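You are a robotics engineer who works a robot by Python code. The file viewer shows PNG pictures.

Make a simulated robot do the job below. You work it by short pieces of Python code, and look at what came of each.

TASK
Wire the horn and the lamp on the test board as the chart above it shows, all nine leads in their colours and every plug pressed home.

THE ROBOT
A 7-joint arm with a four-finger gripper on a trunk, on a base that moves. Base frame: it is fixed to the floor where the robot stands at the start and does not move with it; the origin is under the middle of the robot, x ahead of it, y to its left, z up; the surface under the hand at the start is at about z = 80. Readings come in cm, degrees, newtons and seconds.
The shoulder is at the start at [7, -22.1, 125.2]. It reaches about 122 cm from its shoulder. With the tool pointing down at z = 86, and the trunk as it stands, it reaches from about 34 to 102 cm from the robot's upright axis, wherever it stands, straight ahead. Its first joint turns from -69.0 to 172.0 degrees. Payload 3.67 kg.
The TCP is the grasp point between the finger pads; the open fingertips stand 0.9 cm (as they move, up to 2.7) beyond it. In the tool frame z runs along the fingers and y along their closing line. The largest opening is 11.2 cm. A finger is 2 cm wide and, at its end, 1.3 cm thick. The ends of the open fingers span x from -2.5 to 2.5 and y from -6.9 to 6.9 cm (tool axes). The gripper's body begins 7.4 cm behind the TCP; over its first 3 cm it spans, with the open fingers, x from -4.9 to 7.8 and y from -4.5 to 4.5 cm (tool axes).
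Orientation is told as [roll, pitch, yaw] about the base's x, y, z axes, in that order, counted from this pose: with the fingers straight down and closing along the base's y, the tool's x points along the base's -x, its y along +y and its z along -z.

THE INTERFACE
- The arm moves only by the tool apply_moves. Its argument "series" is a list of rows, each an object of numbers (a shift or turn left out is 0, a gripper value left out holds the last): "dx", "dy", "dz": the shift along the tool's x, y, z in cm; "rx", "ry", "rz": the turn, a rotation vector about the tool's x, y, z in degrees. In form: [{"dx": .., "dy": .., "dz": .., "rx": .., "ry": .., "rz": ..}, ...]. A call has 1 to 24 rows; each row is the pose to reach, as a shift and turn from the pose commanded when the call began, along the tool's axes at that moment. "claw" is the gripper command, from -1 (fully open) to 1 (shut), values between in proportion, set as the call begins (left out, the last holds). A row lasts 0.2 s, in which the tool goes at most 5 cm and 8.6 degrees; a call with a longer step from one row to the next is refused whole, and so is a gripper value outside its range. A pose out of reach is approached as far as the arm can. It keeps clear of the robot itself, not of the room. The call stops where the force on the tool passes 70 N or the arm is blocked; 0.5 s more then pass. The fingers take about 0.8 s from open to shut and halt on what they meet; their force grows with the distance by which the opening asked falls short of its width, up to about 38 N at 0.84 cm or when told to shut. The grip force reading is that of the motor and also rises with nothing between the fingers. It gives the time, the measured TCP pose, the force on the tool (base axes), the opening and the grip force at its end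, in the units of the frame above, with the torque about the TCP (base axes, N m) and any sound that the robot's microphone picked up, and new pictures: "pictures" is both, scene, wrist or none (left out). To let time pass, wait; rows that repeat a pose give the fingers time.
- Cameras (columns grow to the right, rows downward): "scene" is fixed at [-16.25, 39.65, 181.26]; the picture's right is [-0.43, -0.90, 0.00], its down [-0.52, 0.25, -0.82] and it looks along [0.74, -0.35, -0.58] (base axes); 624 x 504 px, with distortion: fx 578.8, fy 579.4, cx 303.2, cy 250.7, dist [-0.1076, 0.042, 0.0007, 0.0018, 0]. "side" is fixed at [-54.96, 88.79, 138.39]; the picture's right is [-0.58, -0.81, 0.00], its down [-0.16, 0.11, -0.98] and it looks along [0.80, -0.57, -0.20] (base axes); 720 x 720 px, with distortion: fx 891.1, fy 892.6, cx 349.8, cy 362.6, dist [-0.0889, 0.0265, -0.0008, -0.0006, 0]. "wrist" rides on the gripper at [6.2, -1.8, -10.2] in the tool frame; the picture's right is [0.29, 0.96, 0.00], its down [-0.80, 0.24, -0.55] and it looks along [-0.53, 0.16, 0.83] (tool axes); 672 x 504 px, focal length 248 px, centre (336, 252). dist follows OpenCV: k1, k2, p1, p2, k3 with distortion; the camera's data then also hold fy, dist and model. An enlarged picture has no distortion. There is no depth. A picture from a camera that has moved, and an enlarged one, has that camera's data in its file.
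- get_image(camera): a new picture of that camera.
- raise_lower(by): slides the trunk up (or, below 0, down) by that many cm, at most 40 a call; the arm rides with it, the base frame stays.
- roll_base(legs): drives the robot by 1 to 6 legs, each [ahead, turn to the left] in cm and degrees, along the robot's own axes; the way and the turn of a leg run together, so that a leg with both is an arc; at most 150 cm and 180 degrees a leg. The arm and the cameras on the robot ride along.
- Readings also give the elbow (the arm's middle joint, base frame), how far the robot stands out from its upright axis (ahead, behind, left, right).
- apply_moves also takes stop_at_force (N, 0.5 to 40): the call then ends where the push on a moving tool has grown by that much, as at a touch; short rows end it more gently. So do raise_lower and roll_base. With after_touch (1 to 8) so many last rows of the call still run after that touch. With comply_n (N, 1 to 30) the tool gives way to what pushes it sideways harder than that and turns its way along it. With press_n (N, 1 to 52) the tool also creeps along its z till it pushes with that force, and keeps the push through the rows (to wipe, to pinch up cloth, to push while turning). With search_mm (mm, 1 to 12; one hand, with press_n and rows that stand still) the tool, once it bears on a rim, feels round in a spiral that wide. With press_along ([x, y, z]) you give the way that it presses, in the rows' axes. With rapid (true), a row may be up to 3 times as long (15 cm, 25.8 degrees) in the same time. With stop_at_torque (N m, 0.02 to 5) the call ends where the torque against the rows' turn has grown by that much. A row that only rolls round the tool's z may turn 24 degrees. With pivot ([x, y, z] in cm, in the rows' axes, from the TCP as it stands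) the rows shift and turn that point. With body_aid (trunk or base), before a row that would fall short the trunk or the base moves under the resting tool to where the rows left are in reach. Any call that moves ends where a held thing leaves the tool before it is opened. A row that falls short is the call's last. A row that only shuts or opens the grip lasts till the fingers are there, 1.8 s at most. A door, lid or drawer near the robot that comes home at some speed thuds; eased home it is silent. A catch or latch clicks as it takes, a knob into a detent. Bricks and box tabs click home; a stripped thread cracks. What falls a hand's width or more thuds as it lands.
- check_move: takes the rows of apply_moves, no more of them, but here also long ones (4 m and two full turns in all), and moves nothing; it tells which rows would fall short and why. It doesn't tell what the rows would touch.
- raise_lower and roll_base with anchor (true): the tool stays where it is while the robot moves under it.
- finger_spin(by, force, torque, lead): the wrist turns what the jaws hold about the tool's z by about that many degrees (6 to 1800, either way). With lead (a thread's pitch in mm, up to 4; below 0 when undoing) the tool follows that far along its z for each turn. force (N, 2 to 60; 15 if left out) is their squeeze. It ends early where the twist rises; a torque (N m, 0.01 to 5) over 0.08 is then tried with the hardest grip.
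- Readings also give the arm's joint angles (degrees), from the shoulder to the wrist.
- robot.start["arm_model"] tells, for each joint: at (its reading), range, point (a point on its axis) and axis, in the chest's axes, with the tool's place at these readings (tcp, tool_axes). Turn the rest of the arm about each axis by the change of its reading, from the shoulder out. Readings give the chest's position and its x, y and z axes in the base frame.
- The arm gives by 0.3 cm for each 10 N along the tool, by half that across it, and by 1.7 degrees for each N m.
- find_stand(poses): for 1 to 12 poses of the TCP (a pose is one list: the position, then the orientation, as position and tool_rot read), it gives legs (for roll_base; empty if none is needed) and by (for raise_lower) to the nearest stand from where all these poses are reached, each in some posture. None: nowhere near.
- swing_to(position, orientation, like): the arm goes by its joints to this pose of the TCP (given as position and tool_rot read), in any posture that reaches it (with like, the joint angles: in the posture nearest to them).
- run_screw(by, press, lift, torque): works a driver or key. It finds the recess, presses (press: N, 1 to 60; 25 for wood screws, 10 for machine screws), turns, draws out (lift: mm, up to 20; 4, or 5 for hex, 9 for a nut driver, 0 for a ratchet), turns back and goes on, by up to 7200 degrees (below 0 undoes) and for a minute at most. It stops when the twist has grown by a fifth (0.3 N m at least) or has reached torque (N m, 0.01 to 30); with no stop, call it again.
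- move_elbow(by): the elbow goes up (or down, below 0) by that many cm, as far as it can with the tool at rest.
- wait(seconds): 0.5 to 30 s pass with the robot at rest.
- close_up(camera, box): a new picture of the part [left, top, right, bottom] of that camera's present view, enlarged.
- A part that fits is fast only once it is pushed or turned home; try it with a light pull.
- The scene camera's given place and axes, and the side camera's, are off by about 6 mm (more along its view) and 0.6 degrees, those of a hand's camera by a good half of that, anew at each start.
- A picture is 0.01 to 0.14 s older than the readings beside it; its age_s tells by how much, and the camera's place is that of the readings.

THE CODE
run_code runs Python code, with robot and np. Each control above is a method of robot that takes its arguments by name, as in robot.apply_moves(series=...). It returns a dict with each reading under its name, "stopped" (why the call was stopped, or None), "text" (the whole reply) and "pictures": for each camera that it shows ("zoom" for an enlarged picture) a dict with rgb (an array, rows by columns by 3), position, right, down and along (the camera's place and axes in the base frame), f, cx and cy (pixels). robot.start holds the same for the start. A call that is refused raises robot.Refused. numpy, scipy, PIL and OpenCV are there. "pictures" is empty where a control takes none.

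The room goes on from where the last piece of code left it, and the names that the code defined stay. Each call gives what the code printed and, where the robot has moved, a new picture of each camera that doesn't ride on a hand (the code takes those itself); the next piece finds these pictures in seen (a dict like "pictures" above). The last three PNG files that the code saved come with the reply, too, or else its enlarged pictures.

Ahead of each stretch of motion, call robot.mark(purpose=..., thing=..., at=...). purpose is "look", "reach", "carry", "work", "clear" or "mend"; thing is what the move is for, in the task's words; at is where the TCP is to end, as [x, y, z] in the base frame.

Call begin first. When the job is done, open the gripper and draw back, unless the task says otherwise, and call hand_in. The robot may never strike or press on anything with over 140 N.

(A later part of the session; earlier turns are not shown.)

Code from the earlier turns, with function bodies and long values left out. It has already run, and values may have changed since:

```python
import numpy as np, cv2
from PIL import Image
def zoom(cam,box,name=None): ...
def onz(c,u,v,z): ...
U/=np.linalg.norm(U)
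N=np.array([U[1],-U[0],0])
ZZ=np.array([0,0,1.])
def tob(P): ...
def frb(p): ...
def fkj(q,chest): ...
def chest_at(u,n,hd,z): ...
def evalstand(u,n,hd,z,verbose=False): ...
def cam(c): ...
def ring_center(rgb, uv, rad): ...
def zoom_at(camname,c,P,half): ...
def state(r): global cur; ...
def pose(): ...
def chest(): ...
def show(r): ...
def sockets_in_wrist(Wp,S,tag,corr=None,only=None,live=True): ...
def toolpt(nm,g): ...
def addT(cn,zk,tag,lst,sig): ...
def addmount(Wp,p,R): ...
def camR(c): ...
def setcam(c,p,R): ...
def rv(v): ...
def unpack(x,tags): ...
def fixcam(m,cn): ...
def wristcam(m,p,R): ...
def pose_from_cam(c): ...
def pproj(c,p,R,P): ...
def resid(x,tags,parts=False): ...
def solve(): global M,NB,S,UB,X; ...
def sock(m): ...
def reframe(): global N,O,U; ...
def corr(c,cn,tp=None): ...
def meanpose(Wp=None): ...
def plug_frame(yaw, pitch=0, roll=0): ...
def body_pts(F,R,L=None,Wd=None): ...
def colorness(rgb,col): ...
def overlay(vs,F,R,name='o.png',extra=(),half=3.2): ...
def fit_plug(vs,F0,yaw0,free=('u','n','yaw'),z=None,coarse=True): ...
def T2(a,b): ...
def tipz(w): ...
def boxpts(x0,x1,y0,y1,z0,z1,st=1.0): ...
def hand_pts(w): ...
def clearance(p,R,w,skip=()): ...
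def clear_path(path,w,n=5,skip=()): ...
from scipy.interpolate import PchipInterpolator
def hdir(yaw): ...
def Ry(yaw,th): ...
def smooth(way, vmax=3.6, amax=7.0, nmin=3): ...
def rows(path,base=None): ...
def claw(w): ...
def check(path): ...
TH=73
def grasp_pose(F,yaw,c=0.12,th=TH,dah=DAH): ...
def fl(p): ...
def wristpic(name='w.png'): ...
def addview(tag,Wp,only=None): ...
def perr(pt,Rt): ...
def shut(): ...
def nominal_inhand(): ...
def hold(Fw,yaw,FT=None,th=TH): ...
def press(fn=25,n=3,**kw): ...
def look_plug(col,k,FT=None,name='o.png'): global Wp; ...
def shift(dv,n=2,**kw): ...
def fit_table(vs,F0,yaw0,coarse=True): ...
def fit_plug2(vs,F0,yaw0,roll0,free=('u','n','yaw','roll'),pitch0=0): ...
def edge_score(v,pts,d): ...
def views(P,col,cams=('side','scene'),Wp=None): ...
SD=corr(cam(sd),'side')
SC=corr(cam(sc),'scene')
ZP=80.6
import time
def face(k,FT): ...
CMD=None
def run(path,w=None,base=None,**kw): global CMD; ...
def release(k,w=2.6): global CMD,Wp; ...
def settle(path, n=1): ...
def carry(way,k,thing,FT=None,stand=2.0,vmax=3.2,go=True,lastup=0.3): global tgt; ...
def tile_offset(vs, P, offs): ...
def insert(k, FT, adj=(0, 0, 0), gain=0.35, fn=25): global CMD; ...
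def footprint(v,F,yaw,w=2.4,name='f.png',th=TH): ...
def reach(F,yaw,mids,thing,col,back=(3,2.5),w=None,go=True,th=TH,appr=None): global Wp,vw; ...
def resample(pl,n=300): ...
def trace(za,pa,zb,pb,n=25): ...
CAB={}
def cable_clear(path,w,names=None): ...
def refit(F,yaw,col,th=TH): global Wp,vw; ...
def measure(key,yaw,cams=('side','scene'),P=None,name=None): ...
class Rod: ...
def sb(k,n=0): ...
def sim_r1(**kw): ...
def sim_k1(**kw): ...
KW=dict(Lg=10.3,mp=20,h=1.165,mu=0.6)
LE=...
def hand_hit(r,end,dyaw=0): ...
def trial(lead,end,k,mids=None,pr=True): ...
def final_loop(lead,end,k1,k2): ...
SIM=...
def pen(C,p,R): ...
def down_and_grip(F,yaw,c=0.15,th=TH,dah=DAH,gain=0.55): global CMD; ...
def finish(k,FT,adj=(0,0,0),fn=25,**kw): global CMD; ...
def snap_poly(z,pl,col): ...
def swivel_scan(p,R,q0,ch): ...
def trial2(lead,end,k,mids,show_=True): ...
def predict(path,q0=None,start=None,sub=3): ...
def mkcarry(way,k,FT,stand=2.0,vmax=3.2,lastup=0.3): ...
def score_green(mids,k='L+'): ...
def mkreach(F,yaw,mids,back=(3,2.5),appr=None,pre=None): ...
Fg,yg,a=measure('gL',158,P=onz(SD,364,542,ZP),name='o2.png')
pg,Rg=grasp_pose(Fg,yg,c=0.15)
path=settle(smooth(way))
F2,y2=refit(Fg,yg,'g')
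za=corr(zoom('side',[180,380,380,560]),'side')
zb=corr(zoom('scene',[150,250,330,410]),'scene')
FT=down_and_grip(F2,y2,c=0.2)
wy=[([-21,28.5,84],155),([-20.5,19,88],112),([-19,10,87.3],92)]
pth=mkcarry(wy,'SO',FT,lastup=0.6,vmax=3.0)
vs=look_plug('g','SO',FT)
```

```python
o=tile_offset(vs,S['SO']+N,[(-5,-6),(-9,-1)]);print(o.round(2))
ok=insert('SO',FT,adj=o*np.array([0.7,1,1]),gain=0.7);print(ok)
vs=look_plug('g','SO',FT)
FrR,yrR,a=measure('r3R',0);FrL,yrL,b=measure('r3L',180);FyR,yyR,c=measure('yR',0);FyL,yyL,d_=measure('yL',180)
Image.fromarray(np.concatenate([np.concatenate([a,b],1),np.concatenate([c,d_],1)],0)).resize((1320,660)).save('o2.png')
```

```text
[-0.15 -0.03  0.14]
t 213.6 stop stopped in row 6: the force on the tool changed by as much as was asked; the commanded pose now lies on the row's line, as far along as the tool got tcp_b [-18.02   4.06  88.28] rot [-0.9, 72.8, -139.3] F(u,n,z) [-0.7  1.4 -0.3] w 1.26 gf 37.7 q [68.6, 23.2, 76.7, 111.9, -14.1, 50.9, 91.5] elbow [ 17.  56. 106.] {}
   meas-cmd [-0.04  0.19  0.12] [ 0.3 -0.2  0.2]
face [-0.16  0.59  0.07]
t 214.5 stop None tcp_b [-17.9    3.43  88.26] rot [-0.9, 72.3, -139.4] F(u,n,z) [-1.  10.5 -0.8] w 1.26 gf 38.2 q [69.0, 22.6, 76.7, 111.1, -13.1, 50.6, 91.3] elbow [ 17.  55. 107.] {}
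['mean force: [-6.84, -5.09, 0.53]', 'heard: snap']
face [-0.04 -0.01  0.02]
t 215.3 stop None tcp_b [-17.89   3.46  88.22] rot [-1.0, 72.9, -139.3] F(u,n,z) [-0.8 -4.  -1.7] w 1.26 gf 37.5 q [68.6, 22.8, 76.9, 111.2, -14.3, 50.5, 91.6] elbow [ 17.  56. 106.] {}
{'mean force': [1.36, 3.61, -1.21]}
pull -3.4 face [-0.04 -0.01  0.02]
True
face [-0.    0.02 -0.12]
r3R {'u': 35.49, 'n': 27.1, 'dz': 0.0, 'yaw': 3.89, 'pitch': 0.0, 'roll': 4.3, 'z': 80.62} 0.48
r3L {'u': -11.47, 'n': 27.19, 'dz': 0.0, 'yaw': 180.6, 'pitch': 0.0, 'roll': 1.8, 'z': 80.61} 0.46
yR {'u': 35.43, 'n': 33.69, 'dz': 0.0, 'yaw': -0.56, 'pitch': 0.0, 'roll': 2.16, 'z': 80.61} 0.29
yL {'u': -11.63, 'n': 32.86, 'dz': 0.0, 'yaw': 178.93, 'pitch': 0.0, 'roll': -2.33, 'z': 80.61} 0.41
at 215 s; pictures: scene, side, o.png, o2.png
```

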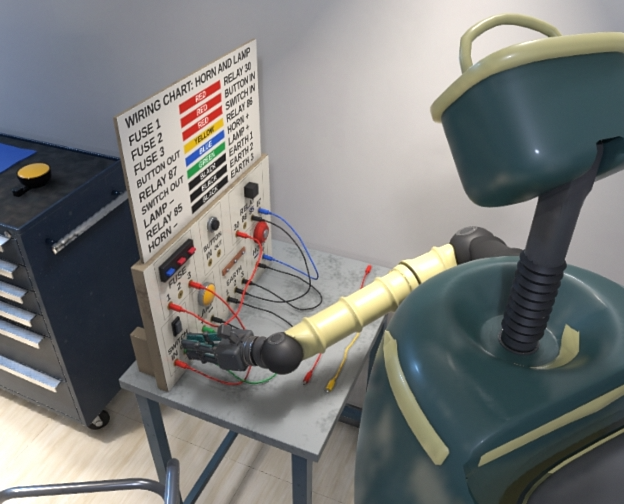

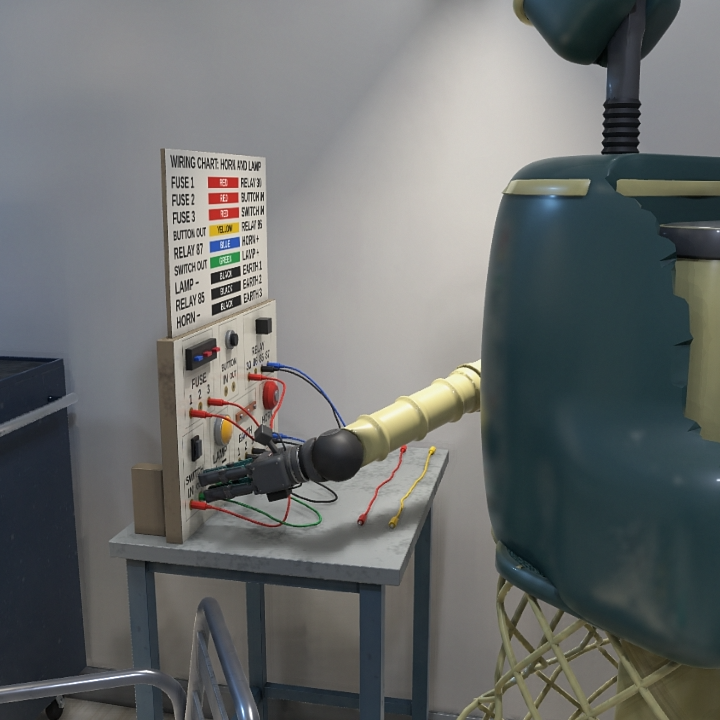

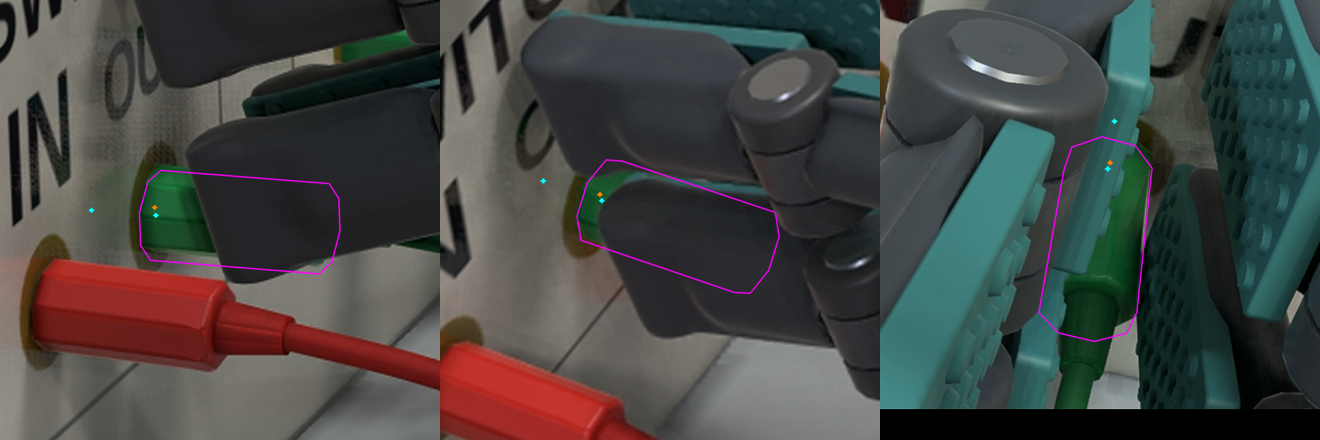

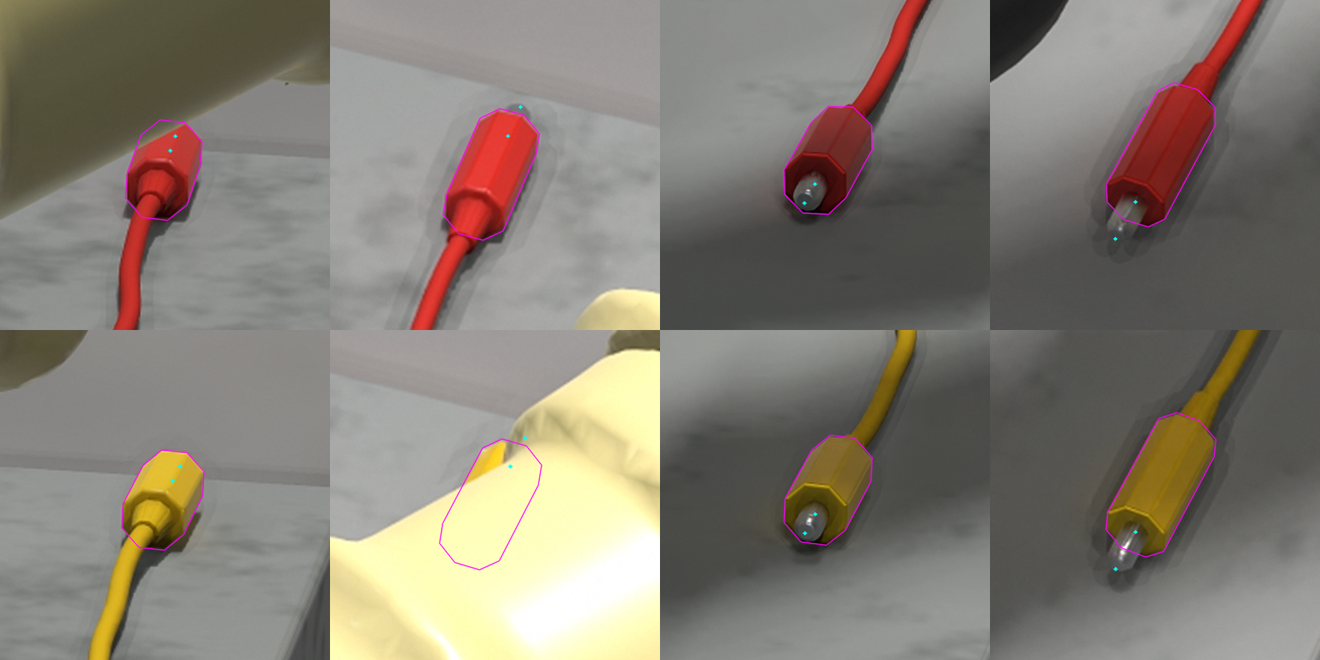

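```python
import os;print(os.cpu_count())
CAB['g']=SIM['g']
def simcarry(lead,end,k,mids,kw=KW,ds=1.1):
    A,B=LE[lead];r=Rod(A,B,**kw);r.step();P=np.array((A,B)[end]);y0=(180,0)[end]
    way=[(P,y0),(P+[-.6*(2*end-1),-0.2,3.4],y0+(90-y0)*0.05)]+mids+[(sb(k,4.2)+[0,0,.3],90),(sb(k),90)]
    W=np.array([list(b)+[y] for b,y in way],float);seg=np.maximum(np.linalg.norm(np.diff(W[:,:3],axis=0),axis=1),abs(np.diff(W[:,3]))/6)+1e-6
    ss=np.r_[0,np.cumsum(seg)];f=PchipInterpolator(ss,W);mx=0;r.minz=99
    for t in np.linspace(0,ss[-1],int(ss[-1]/ds)+2)[1:]:
        y=f(t);r.clamp(end,y[:3],y[3]);r.step(it=16);on=(r.x[:,2]<80.75)
        if on.any(): mx=max(mx,r.x[on,1].max())
    r.step();r.mx=mx;r.len=ss[-1];return r
def grade(r,end):
    F,yw,pt=r.plug(end);best=None
    own=frb(r.x[10:] if end==0 else r.x[:-10])
    for dy in(-12,-6,0,6,12):
        y=yw+dy;g=grasp_pose(frb(F),y)
        if not(y<208 or y>355): continue
        c1=min(v for k,v in pen(own,*g).items() if k!='fing');c2=min(min(pen(CAB[n_],*g).values()) for n_ in CAB if n_!='g')
        s=min(c1,1.5)+min(c2,1.5)-0.04*abs(dy)
        if best is None or s>best[0]: best=(round(s,2),dy,c1,c2)
    return best or (-9,0,0,0)
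def search(lead,end,k,n,seed=0):
    rs=np.random.RandomState(seed);out=[];us=sb(k)[0];P=LE[lead][end]
    for i in range(n):
        y1=rs.uniform(10,80) if end else rs.uniform(100,175)
        m=[([P[0]+(us-P[0])*rs.uniform(0.1,0.8)+rs.uniform(-4,4),rs.uniform(17,32),rs.uniform(92,112)],y1),([us+rs.uniform(-9,9),rs.uniform(11,24),rs.uniform(100,107)],rs.uniform(70,110))]
        r=simcarry(lead,end,k,m);out.append((grade(r,1-end),r.plug(1-end),round(r.mx,1),round(r.len),m))
    out.sort(key=lambda x:-(x[0][0]-0.02*x[3]));
    for o_ in out[:5]: print(lead,end,k,o_[:4],[(np.round(b).astype(int).tolist(),round(y)) for b,y in o_[4]])
    return out
t0=time.time();A1=search('r3',1,'BI',40);A2=search('r3',1,'F2',20);print(time.time()-t0)
```

```text
2
r3 1 BI ((2.12, -12, 1.8, 1.1), (array([-12.9,  27.8,  80.7]), 201, 4), np.float64(33.6), 71) [([11, 30, 92], 61), ([-7, 20, 101], 91)]
r3 1 BI ((1.82, -12, 1.9, 0.8), (array([-11.9,  28. ,  80.7]), 202, 4), np.float64(29.1), 62) [([12, 21, 99], 59), ([-2, 15, 103], 78)]
r3 1 BI ((2.02, -12, 1.8, 1.0), (array([-13.5,  27.7,  80.7]), 201, 4), np.float64(31.1), 73) [([11, 25, 96], 19), ([-10, 17, 102], 108)]
r3 1 BI ((1.82, -12, 1.9, 0.8), (array([-12.1,  28. ,  80.7]), 202, 4), np.float64(31.1), 65) [([25, 29, 94], 20), ([2, 12, 107], 89)]
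r3 1 BI ((1.82, -12, 1.9, 0.8), (array([-12. ,  28. ,  80.7]), 202, 4), np.float64(32.4), 66) [([13, 25, 100], 48), ([-1, 17, 106], 109)]
r3 1 F2 ((-9, 0, 0, 0), (array([-11.4,  27.7,  80.7]), 226, 3), np.float64(32.6), 74) [([22, 29, 94], 20), ([-10, 12, 107], 89)]
r3 1 F2 ((-9, 0, 0, 0), (array([-11.2,  29. ,  80.7]), 231, 3), np.float64(31.6), 74) [([11, 27, 101], 51), ([-9, 16, 103], 106)]
r3 1 F2 ((-9, 0, 0, 0), (array([-7.6, 27.7, 80.7]), 339, 4), np.float64(35.3), 76) [([2, 29, 101], 64), ([-11, 13, 104], 76)]
r3 1 F2 ((-9, 0, 0, 0), (array([-8.3, 27.7, 80.7]), 339, 4), np.float64(35.9), 76) [([0, 28, 102], 51), ([-8, 19, 103], 94)]
r3 1 F2 ((-9, 0, 0, 0), (array([-9.1, 27.6, 80.7]), 339, 4), np.float64(34.6), 77) [([5, 25, 100], 48), ([-14, 17, 106], 109)]
51.83368754386902
at 215 s; pictures: none, as the robot has not moved
```

```python
t0=time.time();B1=search('y',1,'BO',50);B2=search('y',1,'R86',20);B3=search('y',0,'R86',40);B4=search('y',0,'BO',20);print(time.time()-t0)
```

```text
y 1 BO ((-9, 0, 0, 0), (array([-10.6,  34.9,  80.7]), 243, 4), np.float64(34.9), 61) [([15, 21, 99], 59), ([2, 15, 103], 78)]
y 1 BO ((-9, 0, 0, 0), (array([-10.8,  34.3,  80.7]), 238, 4), np.float64(34.3), 61) [([19, 20, 100], 35), ([8, 12, 107], 105)]
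y 1 BO ((-9, 0, 0, 0), (array([-11.1,  34.5,  80.7]), 240, 4), np.float64(34.7), 62) [([26, 29, 94], 20), ([6, 12, 107], 89)]
y 1 BO ((-9, 0, 0, 0), (array([-10.3,  34.9,  80.7]), 243, 4), np.float64(34.9), 62) [([19, 27, 101], 51), ([7, 16, 103], 106)]
y 1 BO ((-9, 0, 0, 0), (array([-10.5,  34.8,  80.7]), 243, 4), np.float64(34.9), 62) [([22, 32, 96], 42), ([3, 14, 100], 100)]
y 1 R86 ((-9, 0, 0, 0), (array([-6.5, 33. , 80.6]), 230, -1), np.float64(34.0), 54) [([25, 27, 101], 51), ([20, 16, 103], 106)]
y 1 R86 ((-9, 0, 0, 0), (array([-6.5, 32.5, 80.6]), 227, 0), np.float64(33.9), 55) [([29, 29, 94], 20), ([19, 12, 107], 89)]
y 1 R86 ((-9, 0, 0, 0), (array([-8.1, 31.7, 80.6]), 226, -1), np.float64(34.0), 56) [([23, 25, 100], 48), ([16, 17, 106], 109)]
y 1 R86 ((-9, 0, 0, 0), (array([-9.1, 30.8, 80.6]), 223, -1), np.float64(35.4), 57) [([23, 29, 101], 64), ([18, 13, 104], 76)]
y 1 R86 ((-9, 0, 0, 0), (array([-5.1, 34. , 80.6]), 233, -1), np.float64(34.3), 57) [([34, 25, 97], 39), ([13, 12, 104], 107)]
y 0 R86 ((-9, 0, 0, 0), (array([32.9, 32.7, 80.6]), 311, -1), np.float64(35.3), 53) [([-1, 28, 98], 124), ([7, 19, 100], 103)]
y 0 R86 ((-9, 0, 0, 0), (array([33.2, 32.4, 80.6]), 312, -1), np.float64(35.4), 53) [([2, 25, 96], 110), ([7, 17, 102], 108)]
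y 0 R86 ((-9, 0, 0, 0), (array([30.3, 34.5, 80.6]), 305, -1), np.float64(35.7), 54) [([-3, 27, 100], 104), ([7, 11, 100], 97)]
y 0 R86 ((-9, 0, 0, 0), (array([28.8, 35. , 80.6]), 304, 0), np.float64(35.0), 55) [([-5, 21, 101], 116), ([8, 13, 101], 96)]
y 0 R86 ((-9, 0, 0, 0), (array([34. , 31.8, 80.6]), 314, -1), np.float64(34.6), 55) [([-1, 26, 92], 166), ([10, 13, 107], 89)]
y 0 BO ((-9, 0, 0, 0), (array([22.5, 30.5, 80.6]), 317, -1), np.float64(33.6), 47) [([-8, 21, 101], 116), ([-5, 13, 101], 96)]
y 0 BO ((-9, 0, 0, 0), (array([22.6, 30.3, 80.6]), 318, -1), np.float64(34.3), 48) [([-8, 28, 98], 124), ([-6, 19, 100], 103)]
y 0 BO ((-9, 0, 0, 0), (array([23.5, 29.5, 80.6]), 320, -1), np.float64(33.8), 49) [([-8, 25, 97], 131), ([0, 12, 104], 107)]
y 0 BO ((-9, 0, 0, 0), (array([23.6, 29.3, 80.6]), 321, -1), np.float64(33.9), 50) [([-2, 27, 99], 146), ([-1, 20, 100], 97)]
y 0 BO ((-9, 0, 0, 0), (array([21.4, 31.5, 80.6]), 315, -1), np.float64(34.2), 50) [([-7, 21, 104], 101), ([-1, 13, 102], 93)]
77.06901335716248
at 215 s; pictures: none, as the robot has not moved
```

```python
print('wall',tob(onz(SC,410,441,0)).round(1),tob(onz(SC,345,420,0)).round(1))
release('SO',2.5)
pg,Rg=grasp_pose(FrR,yrR,c=0.15);p,R=CMD
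way=[(p,R),(p+N*3+ZZ*2,R),(p+N*13+ZZ*4.5+U*0.3,R),(frb([0,28,93]),Ry(65,TH)),(frb([22,28.5,91]),Ry(22,TH)),(pg+ZZ*4.5-U*1.5,Rg),(pg+ZZ*1.6,Rg)]
path=settle(smooth(way,vmax=4.0));print(len(path),predict(path),clear_path(path[2:],2.5),cable_clear(path[2:],2.5));check(path)
```

```text
wall [42.8 46.4  0. ] [42.4 20.8  0. ]
t 216.0 stop None tcp_b [-17.75   3.47  88.28] rot [-1.1, 73.0, -139.5] F(u,n,z) [-0.6 -0.1  0.5] w 2.55 gf 0.0 q [68.6, 22.9, 76.9, 111.3, -14.3, 50.4, 91.7] elbow [ 17.  56. 106.] {}
23 (array([ 62.,  43.,  89.,  99.,  -4.,  99., 109.]), 'elbow', array([ 22.,  73., 106.]), 'err', np.float64(0.0), 'margin', 7) [('finger/table', (1.74, 20)), ('knuckle/table', (2.87, 20)), ('box/table', (2.97, 20)), ('finger/wall', (3.55, 20)), ('body/table', (4.45, 20))] [('r2/finger', (1.4, 0)), ('r2/knuckle', (1.6, 0)), ('r1/finger', (3.2, 2)), ('r1/knuckle', (3.4, 0)), ('g/finger', (4.1, 0))]
every row is in reach
at 216 s; pictures: scene, side
```

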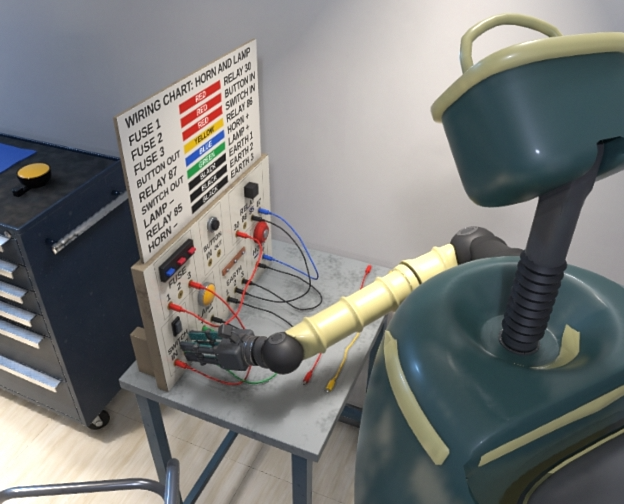

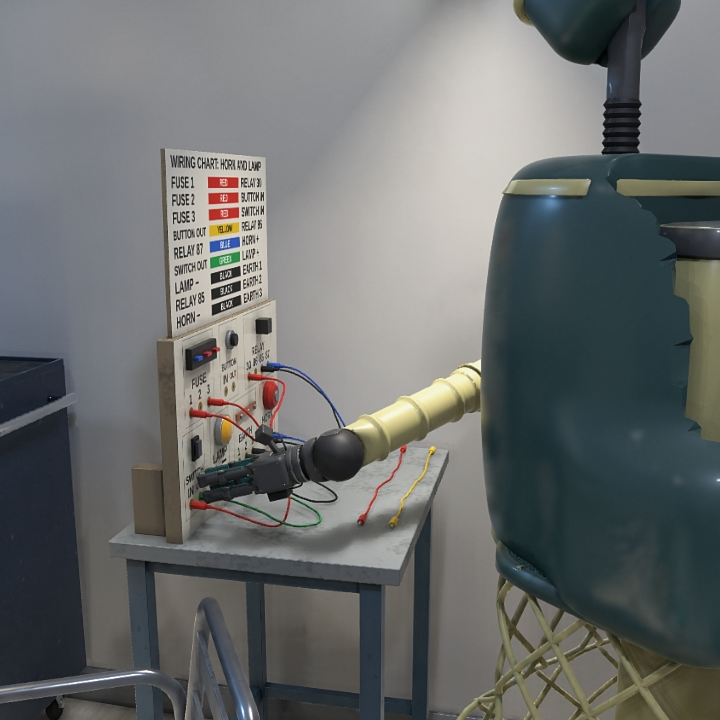

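```python
robot.mark(purpose='reach',thing='third red lead',at=fl(pg))
r=run(path)
F2,y2=refit(FrR,yrR,'r')
```

```text
t 221.8 stop None tcp_b [31.86 27.48 85.24] rot [0.4, 73.2, 135.4] F(u,n,z) [ 0.6  0.5 -0.1] w 2.55 gf 0.0 q [62.5, 42.6, 88.9, 99.7, -3.2, 100.0, 109.5] elbow [ 23.  73. 106.] {}
   meas-cmd [-0.14  0.15  0.33] [-0.2  0.2 -0. ]
{'u': 35.49, 'n': 27.06, 'dz': 0.0, 'yaw': 3.33, 'pitch': 0.0, 'roll': -3.84, 'z': 80.62} 0.69 moved [ 0.   -0.03 -0.  ]
at 222 s; pictures: scene, side, w.png, o.png
```

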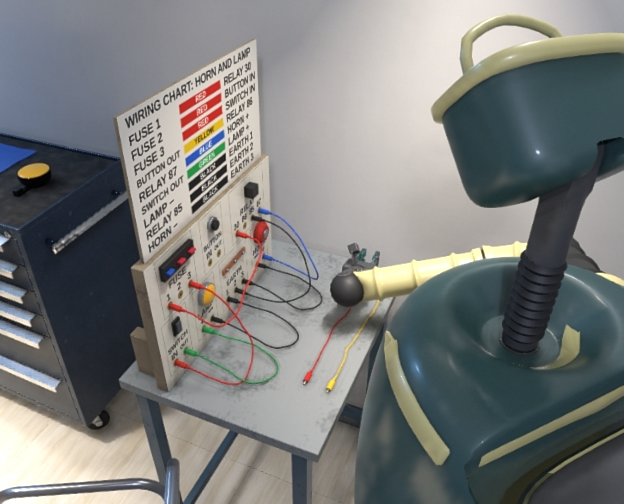

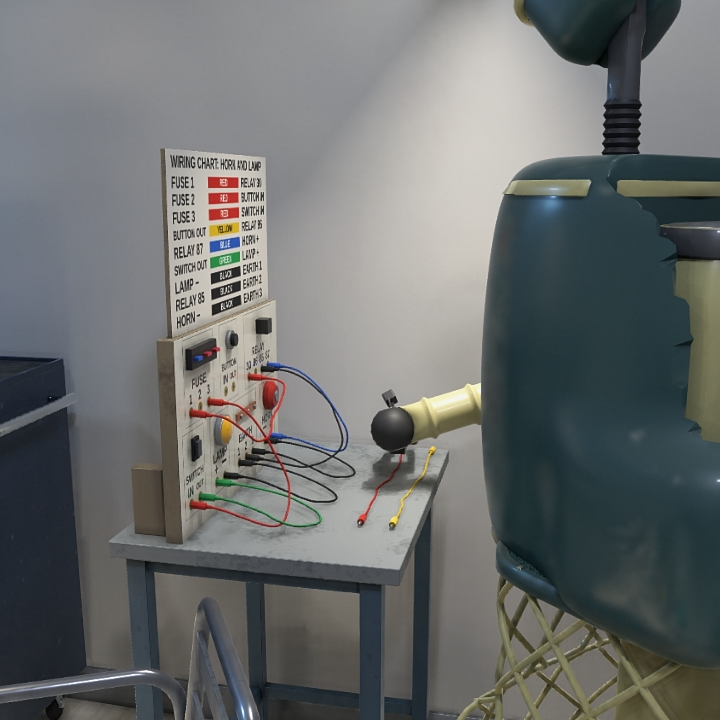

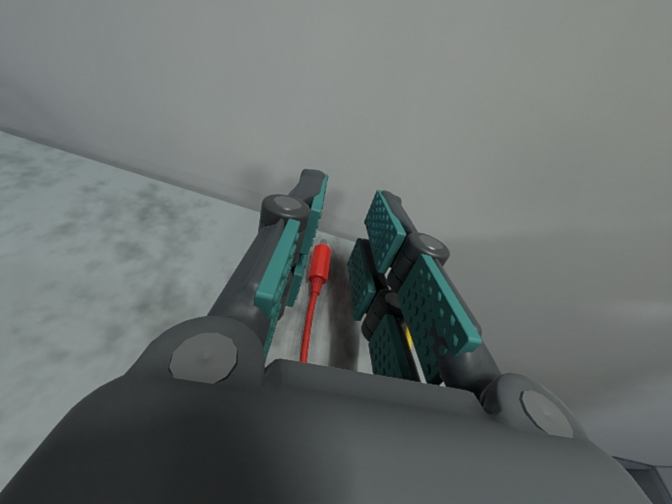

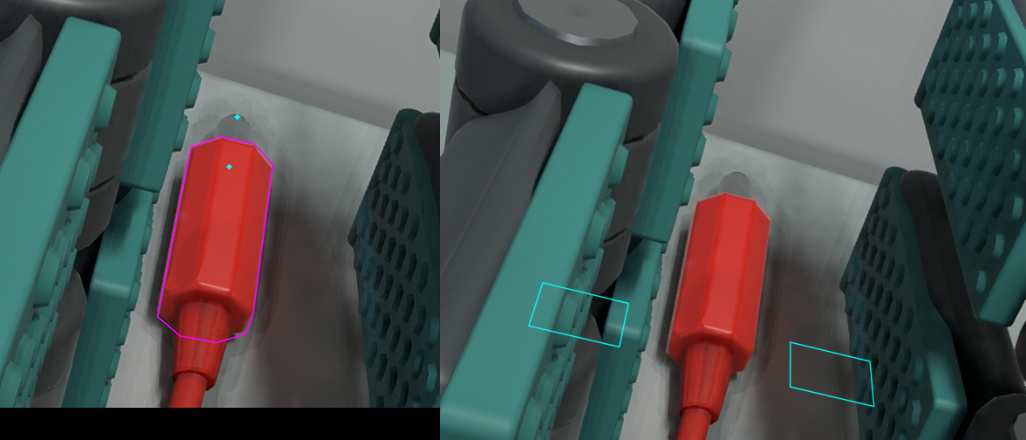

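```python
wy=[([34.9,26.9,84],6),([12,25,97],55),([-4.5,16,102.5],88)]
r_=simcarry('r3',1,'BI',wy[1:]);print(r_.plug(0),grade(r_,0),r_.mx)
FT=down_and_grip(F2,y2,c=0.15,gain=0.8)
if 1.0<cur['gripper_width']<1.5:
    pth=mkcarry(wy,'BI',FT,lastup=0.3);print(len(pth),predict(pth),clear_path(pth[2:],1.2),cable_clear(pth,1.2));check(pth)
    robot.mark(purpose='carry',thing='red lead to BUTTON IN',at=fl(hold(S['BI'],90,FT)[0]))
    r=run(pth)
    vs=look_plug('r','BI',FT)
    Image.fromarray(zoom('side',[180,350,440,580])['rgb']).save('z1.png')
```

```text
(array([-12.3,  27.9,  80.7]), 202, 4) (1.72, -12, 1.8, 0.7) 30.204444808429994
t 223.0 stop None tcp_b [32.02 27.24 83.48] rot [0.2, 73.2, 134.8] F(u,n,z) [-0.2  0.5  0.1] w 2.55 gf 0.1 q [61.7, 41.7, 88.5, 97.7, -3.6, 99.4, 110.7] elbow [ 22.  73. 105.] {}
   meas-cmd [-0.12  0.07  0.41] [-0.1  0.2 -0. ]
t 223.9 stop None tcp_b [32.02 27.29 83.52] rot [0.2, 73.2, 134.7] F(u,n,z) [0.4 0.1 1.1] w 1.27 gf 37.8 q [61.7, 41.8, 88.5, 97.8, -3.6, 99.4, 110.7] elbow [ 22.  73. 105.] {}
in hand [-1.75  0.    4.19] nominal [-1.54  0.    4.13]
22 (array([ 81.,  37.,  83., 117.,   5.,  41.,  82.]), 'elbow', array([ 24.,  65., 118.]), 'err', np.float64(0.0), 'margin', 7) [('finger/board', (2.28, 19)), ('finger/button', (2.84, 19)), ('finger/lamp', (3.3, 19)), ('knuckle/button', (4.7, 19)), ('finger/fuse', (5.27, 19))] [('r2/knuckle', (5.1, 21)), ('r2/finger', (5.2, 18)), ('k3/ball', (5.7, 0)), ('r1/knuckle', (6.0, 21)), ('b/body', (6.1, 0))]
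every row is in reach
t 228.6 stop None tcp_b [ -4.12   5.34 104.2 ] rot [1.2, 72.6, -137.7] F(u,n,z) [-0.2 -0.1 -0.8] w 1.27 gf 37.8 q [81.6, 36.4, 82.8, 117.4, 5.9, 41.5, 81.3] elbow [ 24.  65. 118.] {}
   meas-cmd [-0.12 -0.15  0.13] [-0.3 -0.4 -0.3]
face [-0.16  1.87  0.07]
at 229 s; pictures: scene, side, o.png, z1.png
```

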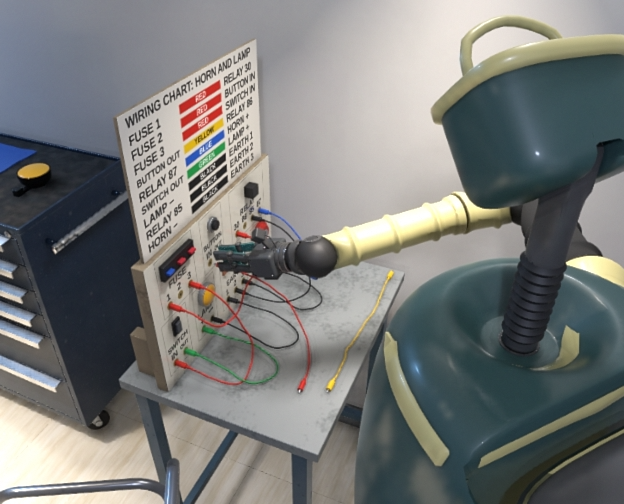

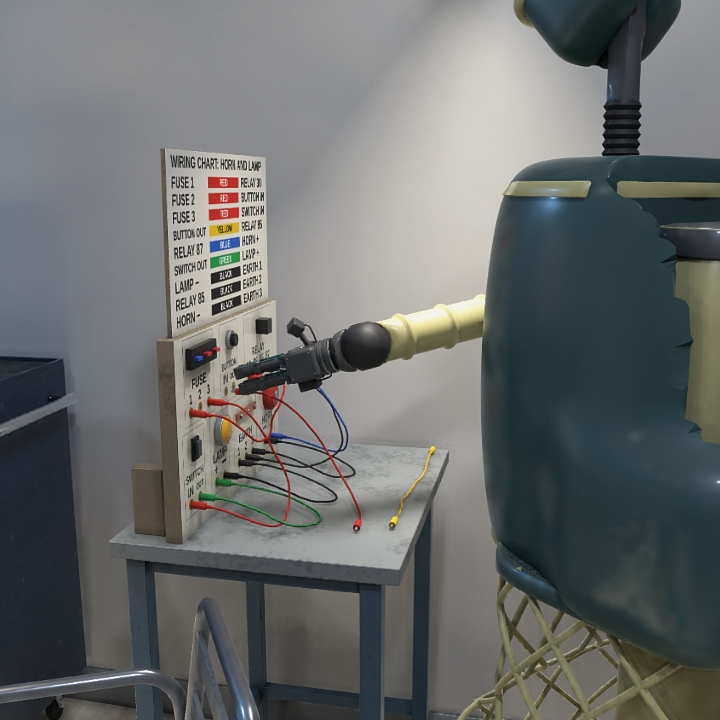

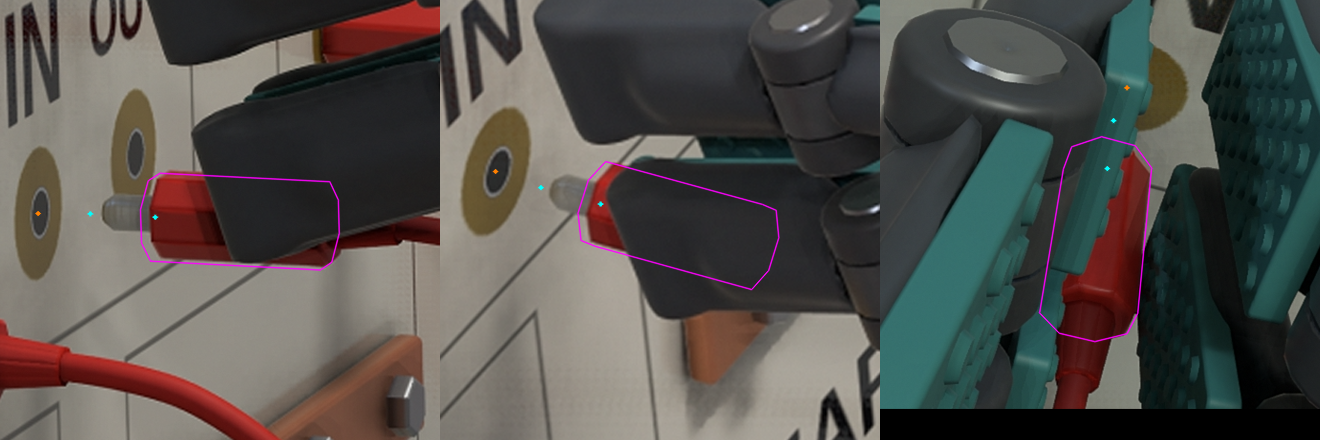

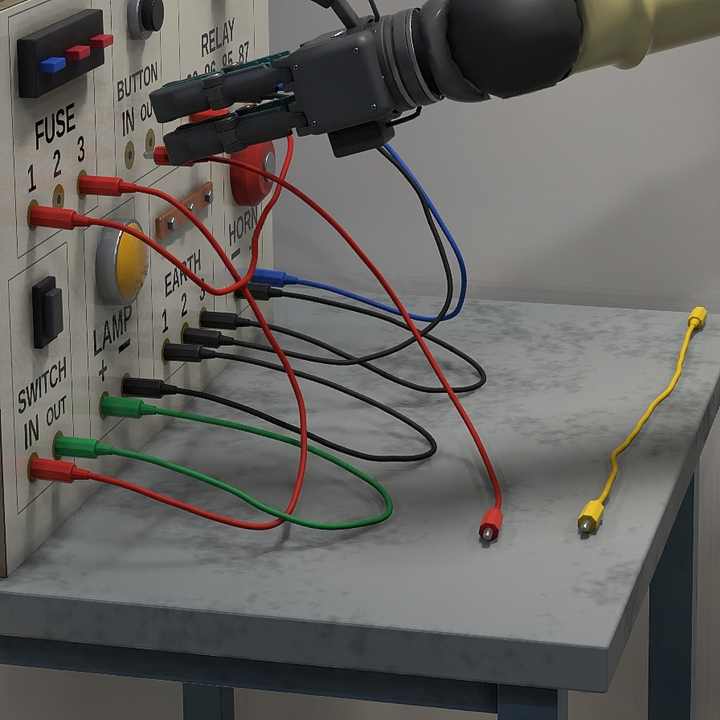

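```python
o=tile_offset(vs,S['BI']+N,[(10,-2),(7,2)]);print(o.round(2))
ok=insert('BI',FT,adj=o,gain=0.7);print(ok)
vs=look_plug('r','BI',FT)
v=views(onz(SD,357,525,ZP),'r');Fr,Rr,dr,s=fit_plug(v,onz(SD,357,525,ZP)+1.3*hdir(192),192,z=ZP);print(dr)
Fr,Rr,dr,s=fit_plug2(v,Fr,dr['yaw'],0,free=('u','n','dz','yaw','pitch','roll'));print(dr,s);overlay(v,Fr,Rr,'o2.png')
za=corr(zoom('side',[200,360,400,550]),'side');zb=corr(zoom('scene',[190,240,350,410]),'scene')
Image.fromarray(np.concatenate([za['rgb'],cv2.resize(zb['rgb'],None,fx=1,fy=1)[:,:624].repeat(1,0)[np.minimum(np.arange(720),zb['rgb'].shape[0]-1)]],1)).save('z1.png')
```

```text
[-0.06  0.17  0.05]
t 230.5 stop None tcp_b [ -3.96   3.94 104.1 ] rot [1.2, 72.4, -137.7] F(u,n,z) [-0.8  5.8 -0.5] w 1.27 gf 38.2 q [82.2, 35.1, 82.6, 115.4, 6.9, 40.7, 81.1] elbow [ 24.  63. 118.] {}
   meas-cmd [-0.16  0.17  0.15] [-0.3 -0.6 -0.3]
face [0.   0.65 0.05]
t 231.5 stop None tcp_b [ -4.03   3.33 104.18] rot [0.9, 72.0, -138.0] F(u,n,z) [ 0.2 13.5 -2.8] w 1.27 gf 37.2 q [82.6, 34.5, 82.4, 114.5, 7.8, 40.4, 80.8] elbow [ 24.  63. 119.] {}
['mean force: [-7.88, -5.18, -1.56]', 'heard: snap']
face [-0.07  0.06  0.1 ]
t 232.4 stop None tcp_b [ -4.03   3.35 104.14] rot [1.0, 72.6, -137.9] F(u,n,z) [-1.7 -1.6 -1.9] w 1.27 gf 37.8 q [82.0, 34.8, 82.8, 114.8, 6.6, 40.3, 81.2] elbow [ 24.  63. 118.] {}
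{'mean force': [0.21, 2.21, -1.92]}
pull -1.6 face [-0.06  0.05  0.1 ]
True
face [-0.02 -0.07 -0.  ]
{'u': np.float64(-14.296127420133429), 'n': np.float64(27.37042040318818), 'z': 80.6, 'yaw': np.float64(193.44108796429106), 'pitch': 0, 'roll': 0, 'L': 2.6, 'W': 1.2}
{'u': -14.34, 'n': 27.38, 'dz': 0.05, 'yaw': 193.46, 'pitch': 1.16, 'roll': 0.9, 'z': 80.65} 0.6247671289435828
at 232 s; pictures: scene, side, o.png, o2.png, z1.png
```

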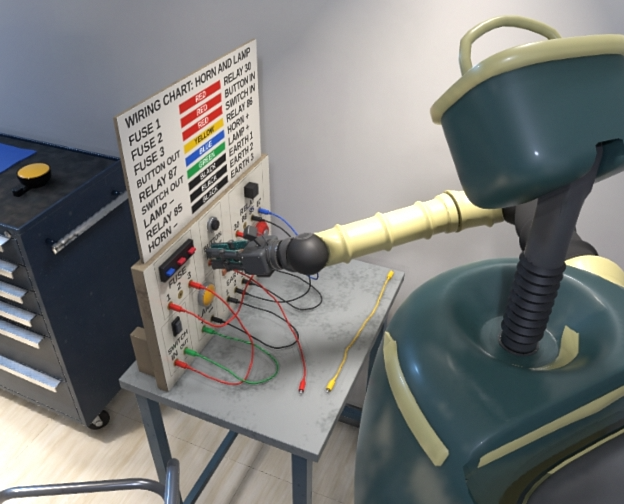

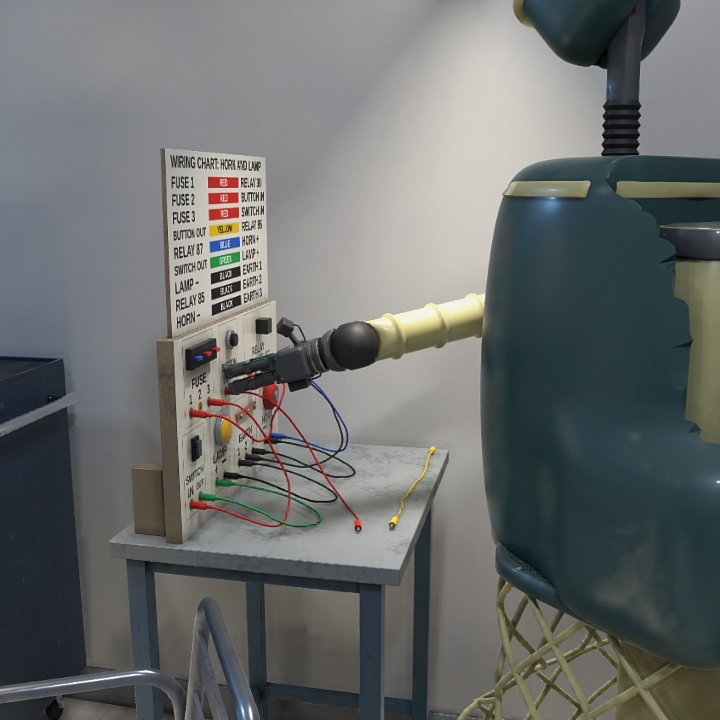

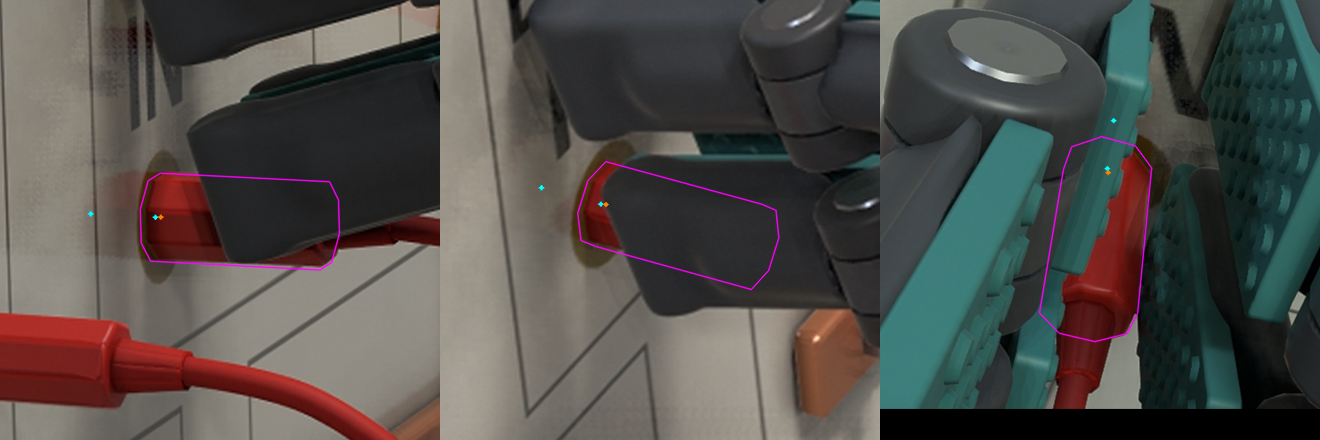

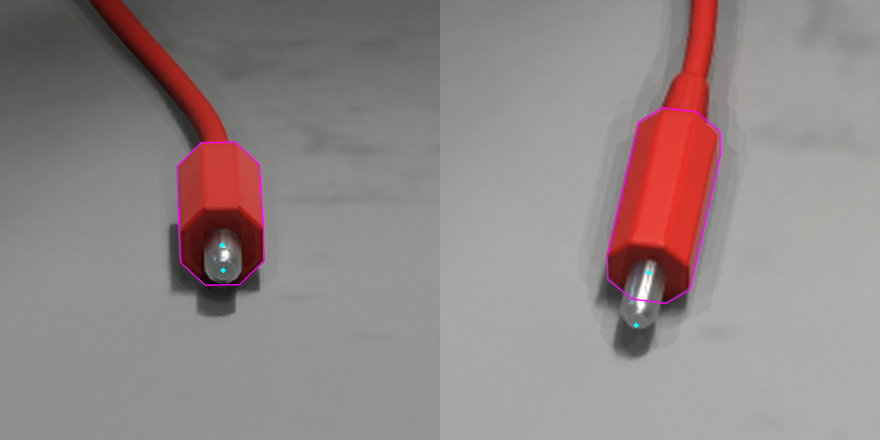

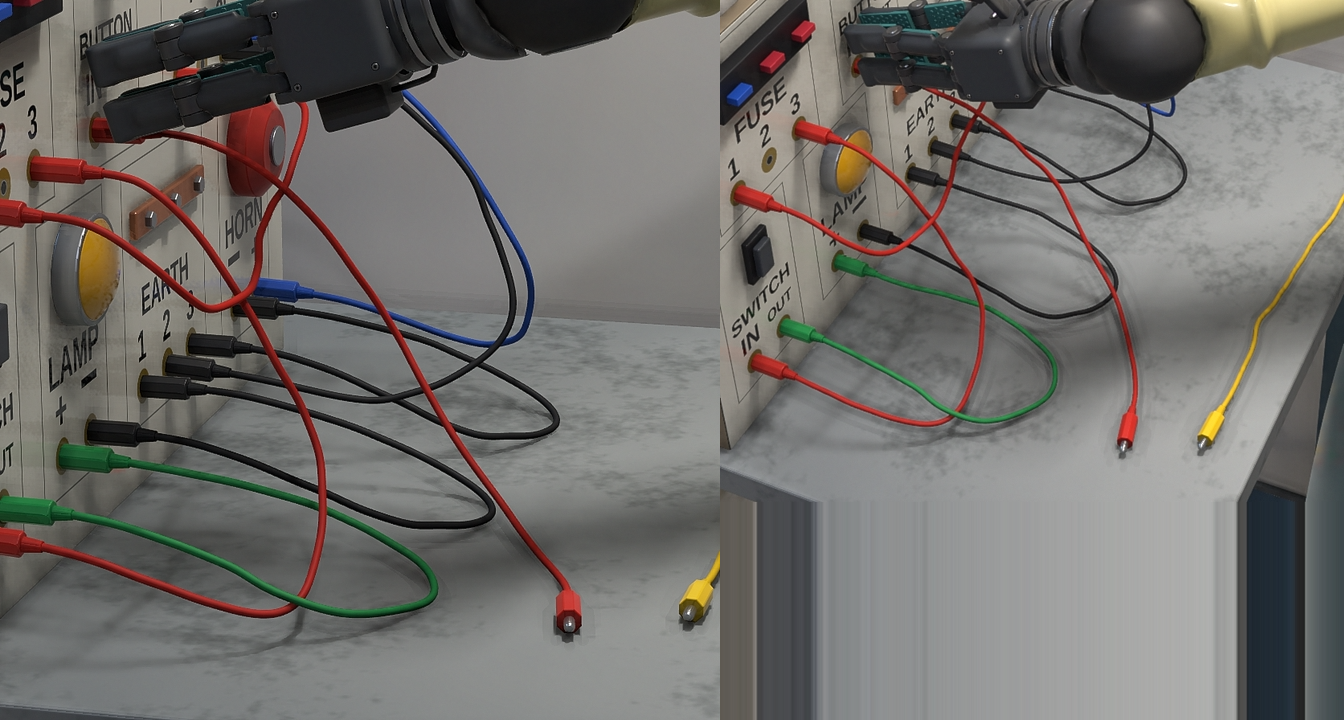

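```python
import inspect
print(KW,LE,SIM.keys(),CAB.keys())
im=robot.get_image(camera='scene')['pictures']['scene']['rgb'];Image.fromarray(im).resize((1248,1008)).save('a.png')
im=robot.get_image(camera='side')['pictures']['side']['rgb'];Image.fromarray(im).resize((1080,1080)).save('b.png')
```

```text
{'Lg': 10.3, 'mp': 20, 'h': 1.165, 'mu': 0.6} {'r2': ([-24.4, 18.5, 80.6], [22.4, 18.8, 80.6]), 'b': ([-15.1, 22.4, 80.6], [31.8, 21, 80.6]), 'k3': ([-25.1, 25, 80.6], [21.9, 25, 80.6]), 'r3': ([-11.5, 27.2, 80.6], [35.3, 27.2, 80.6]), 'g': ([-19.5, 29.8, 80.6], [27.5, 29.5, 80.6]), 'y': ([-11.5, 32.8, 80.6], [35.4, 33.6, 80.6])} dict_keys(['F1R30', 'F2BI', 'k3', 'b', 'g']) dict_keys(['r1', 'r2', 'b', 'k3', 'g'])
at 232 s; pictures: a.png, b.png
```

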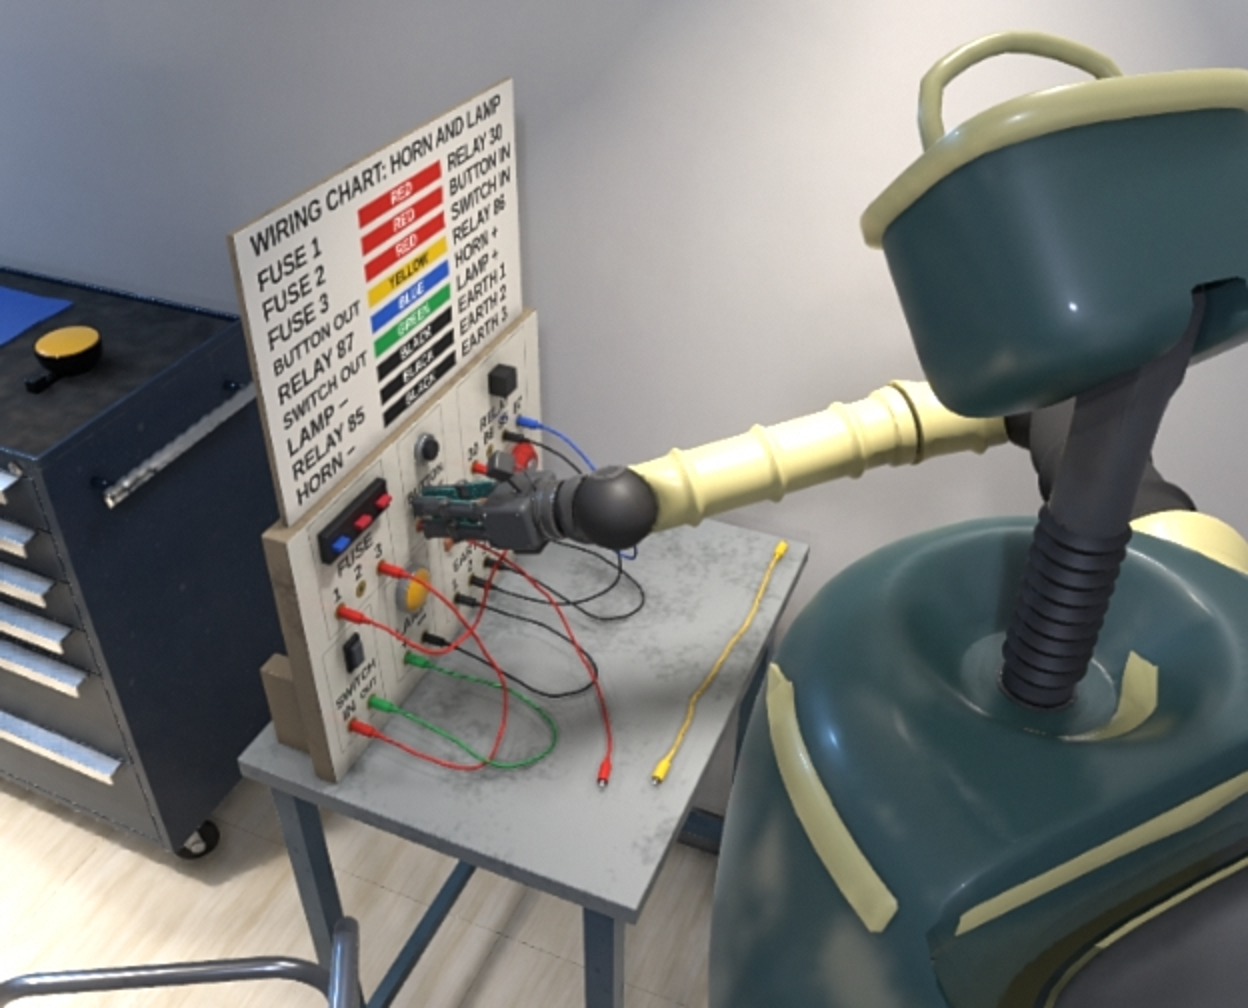

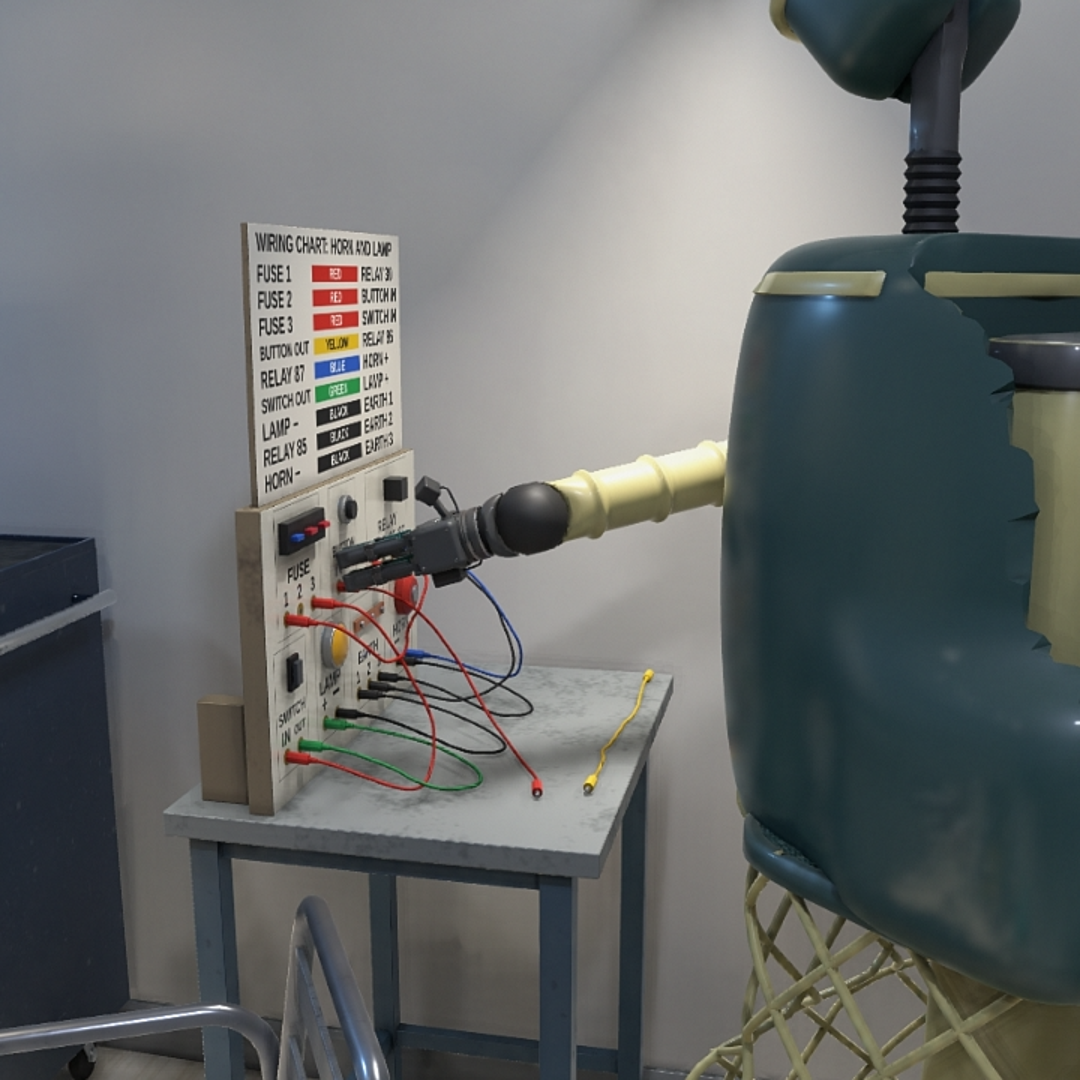

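```python
release('BI',2.5)
za=zoom('scene',[190,240,350,400],'a.png');zb=zoom('side',[210,370,390,550],'b.png')
print(za['rgb'].shape,zb['rgb'].shape)
```

```text
t 233.1 stop None tcp_b [ -3.87   3.49 104.06] rot [0.7, 72.7, -138.0] F(u,n,z) [-0.2 -0.1 -0.4] w 2.48 gf 0.1 q [82.0, 34.9, 82.8, 114.8, 6.6, 40.2, 81.2] elbow [ 24.  63. 118.] {}
(503, 624, 3) (720, 720, 3)
at 233 s; pictures: scene, side, a.png, b.png
```

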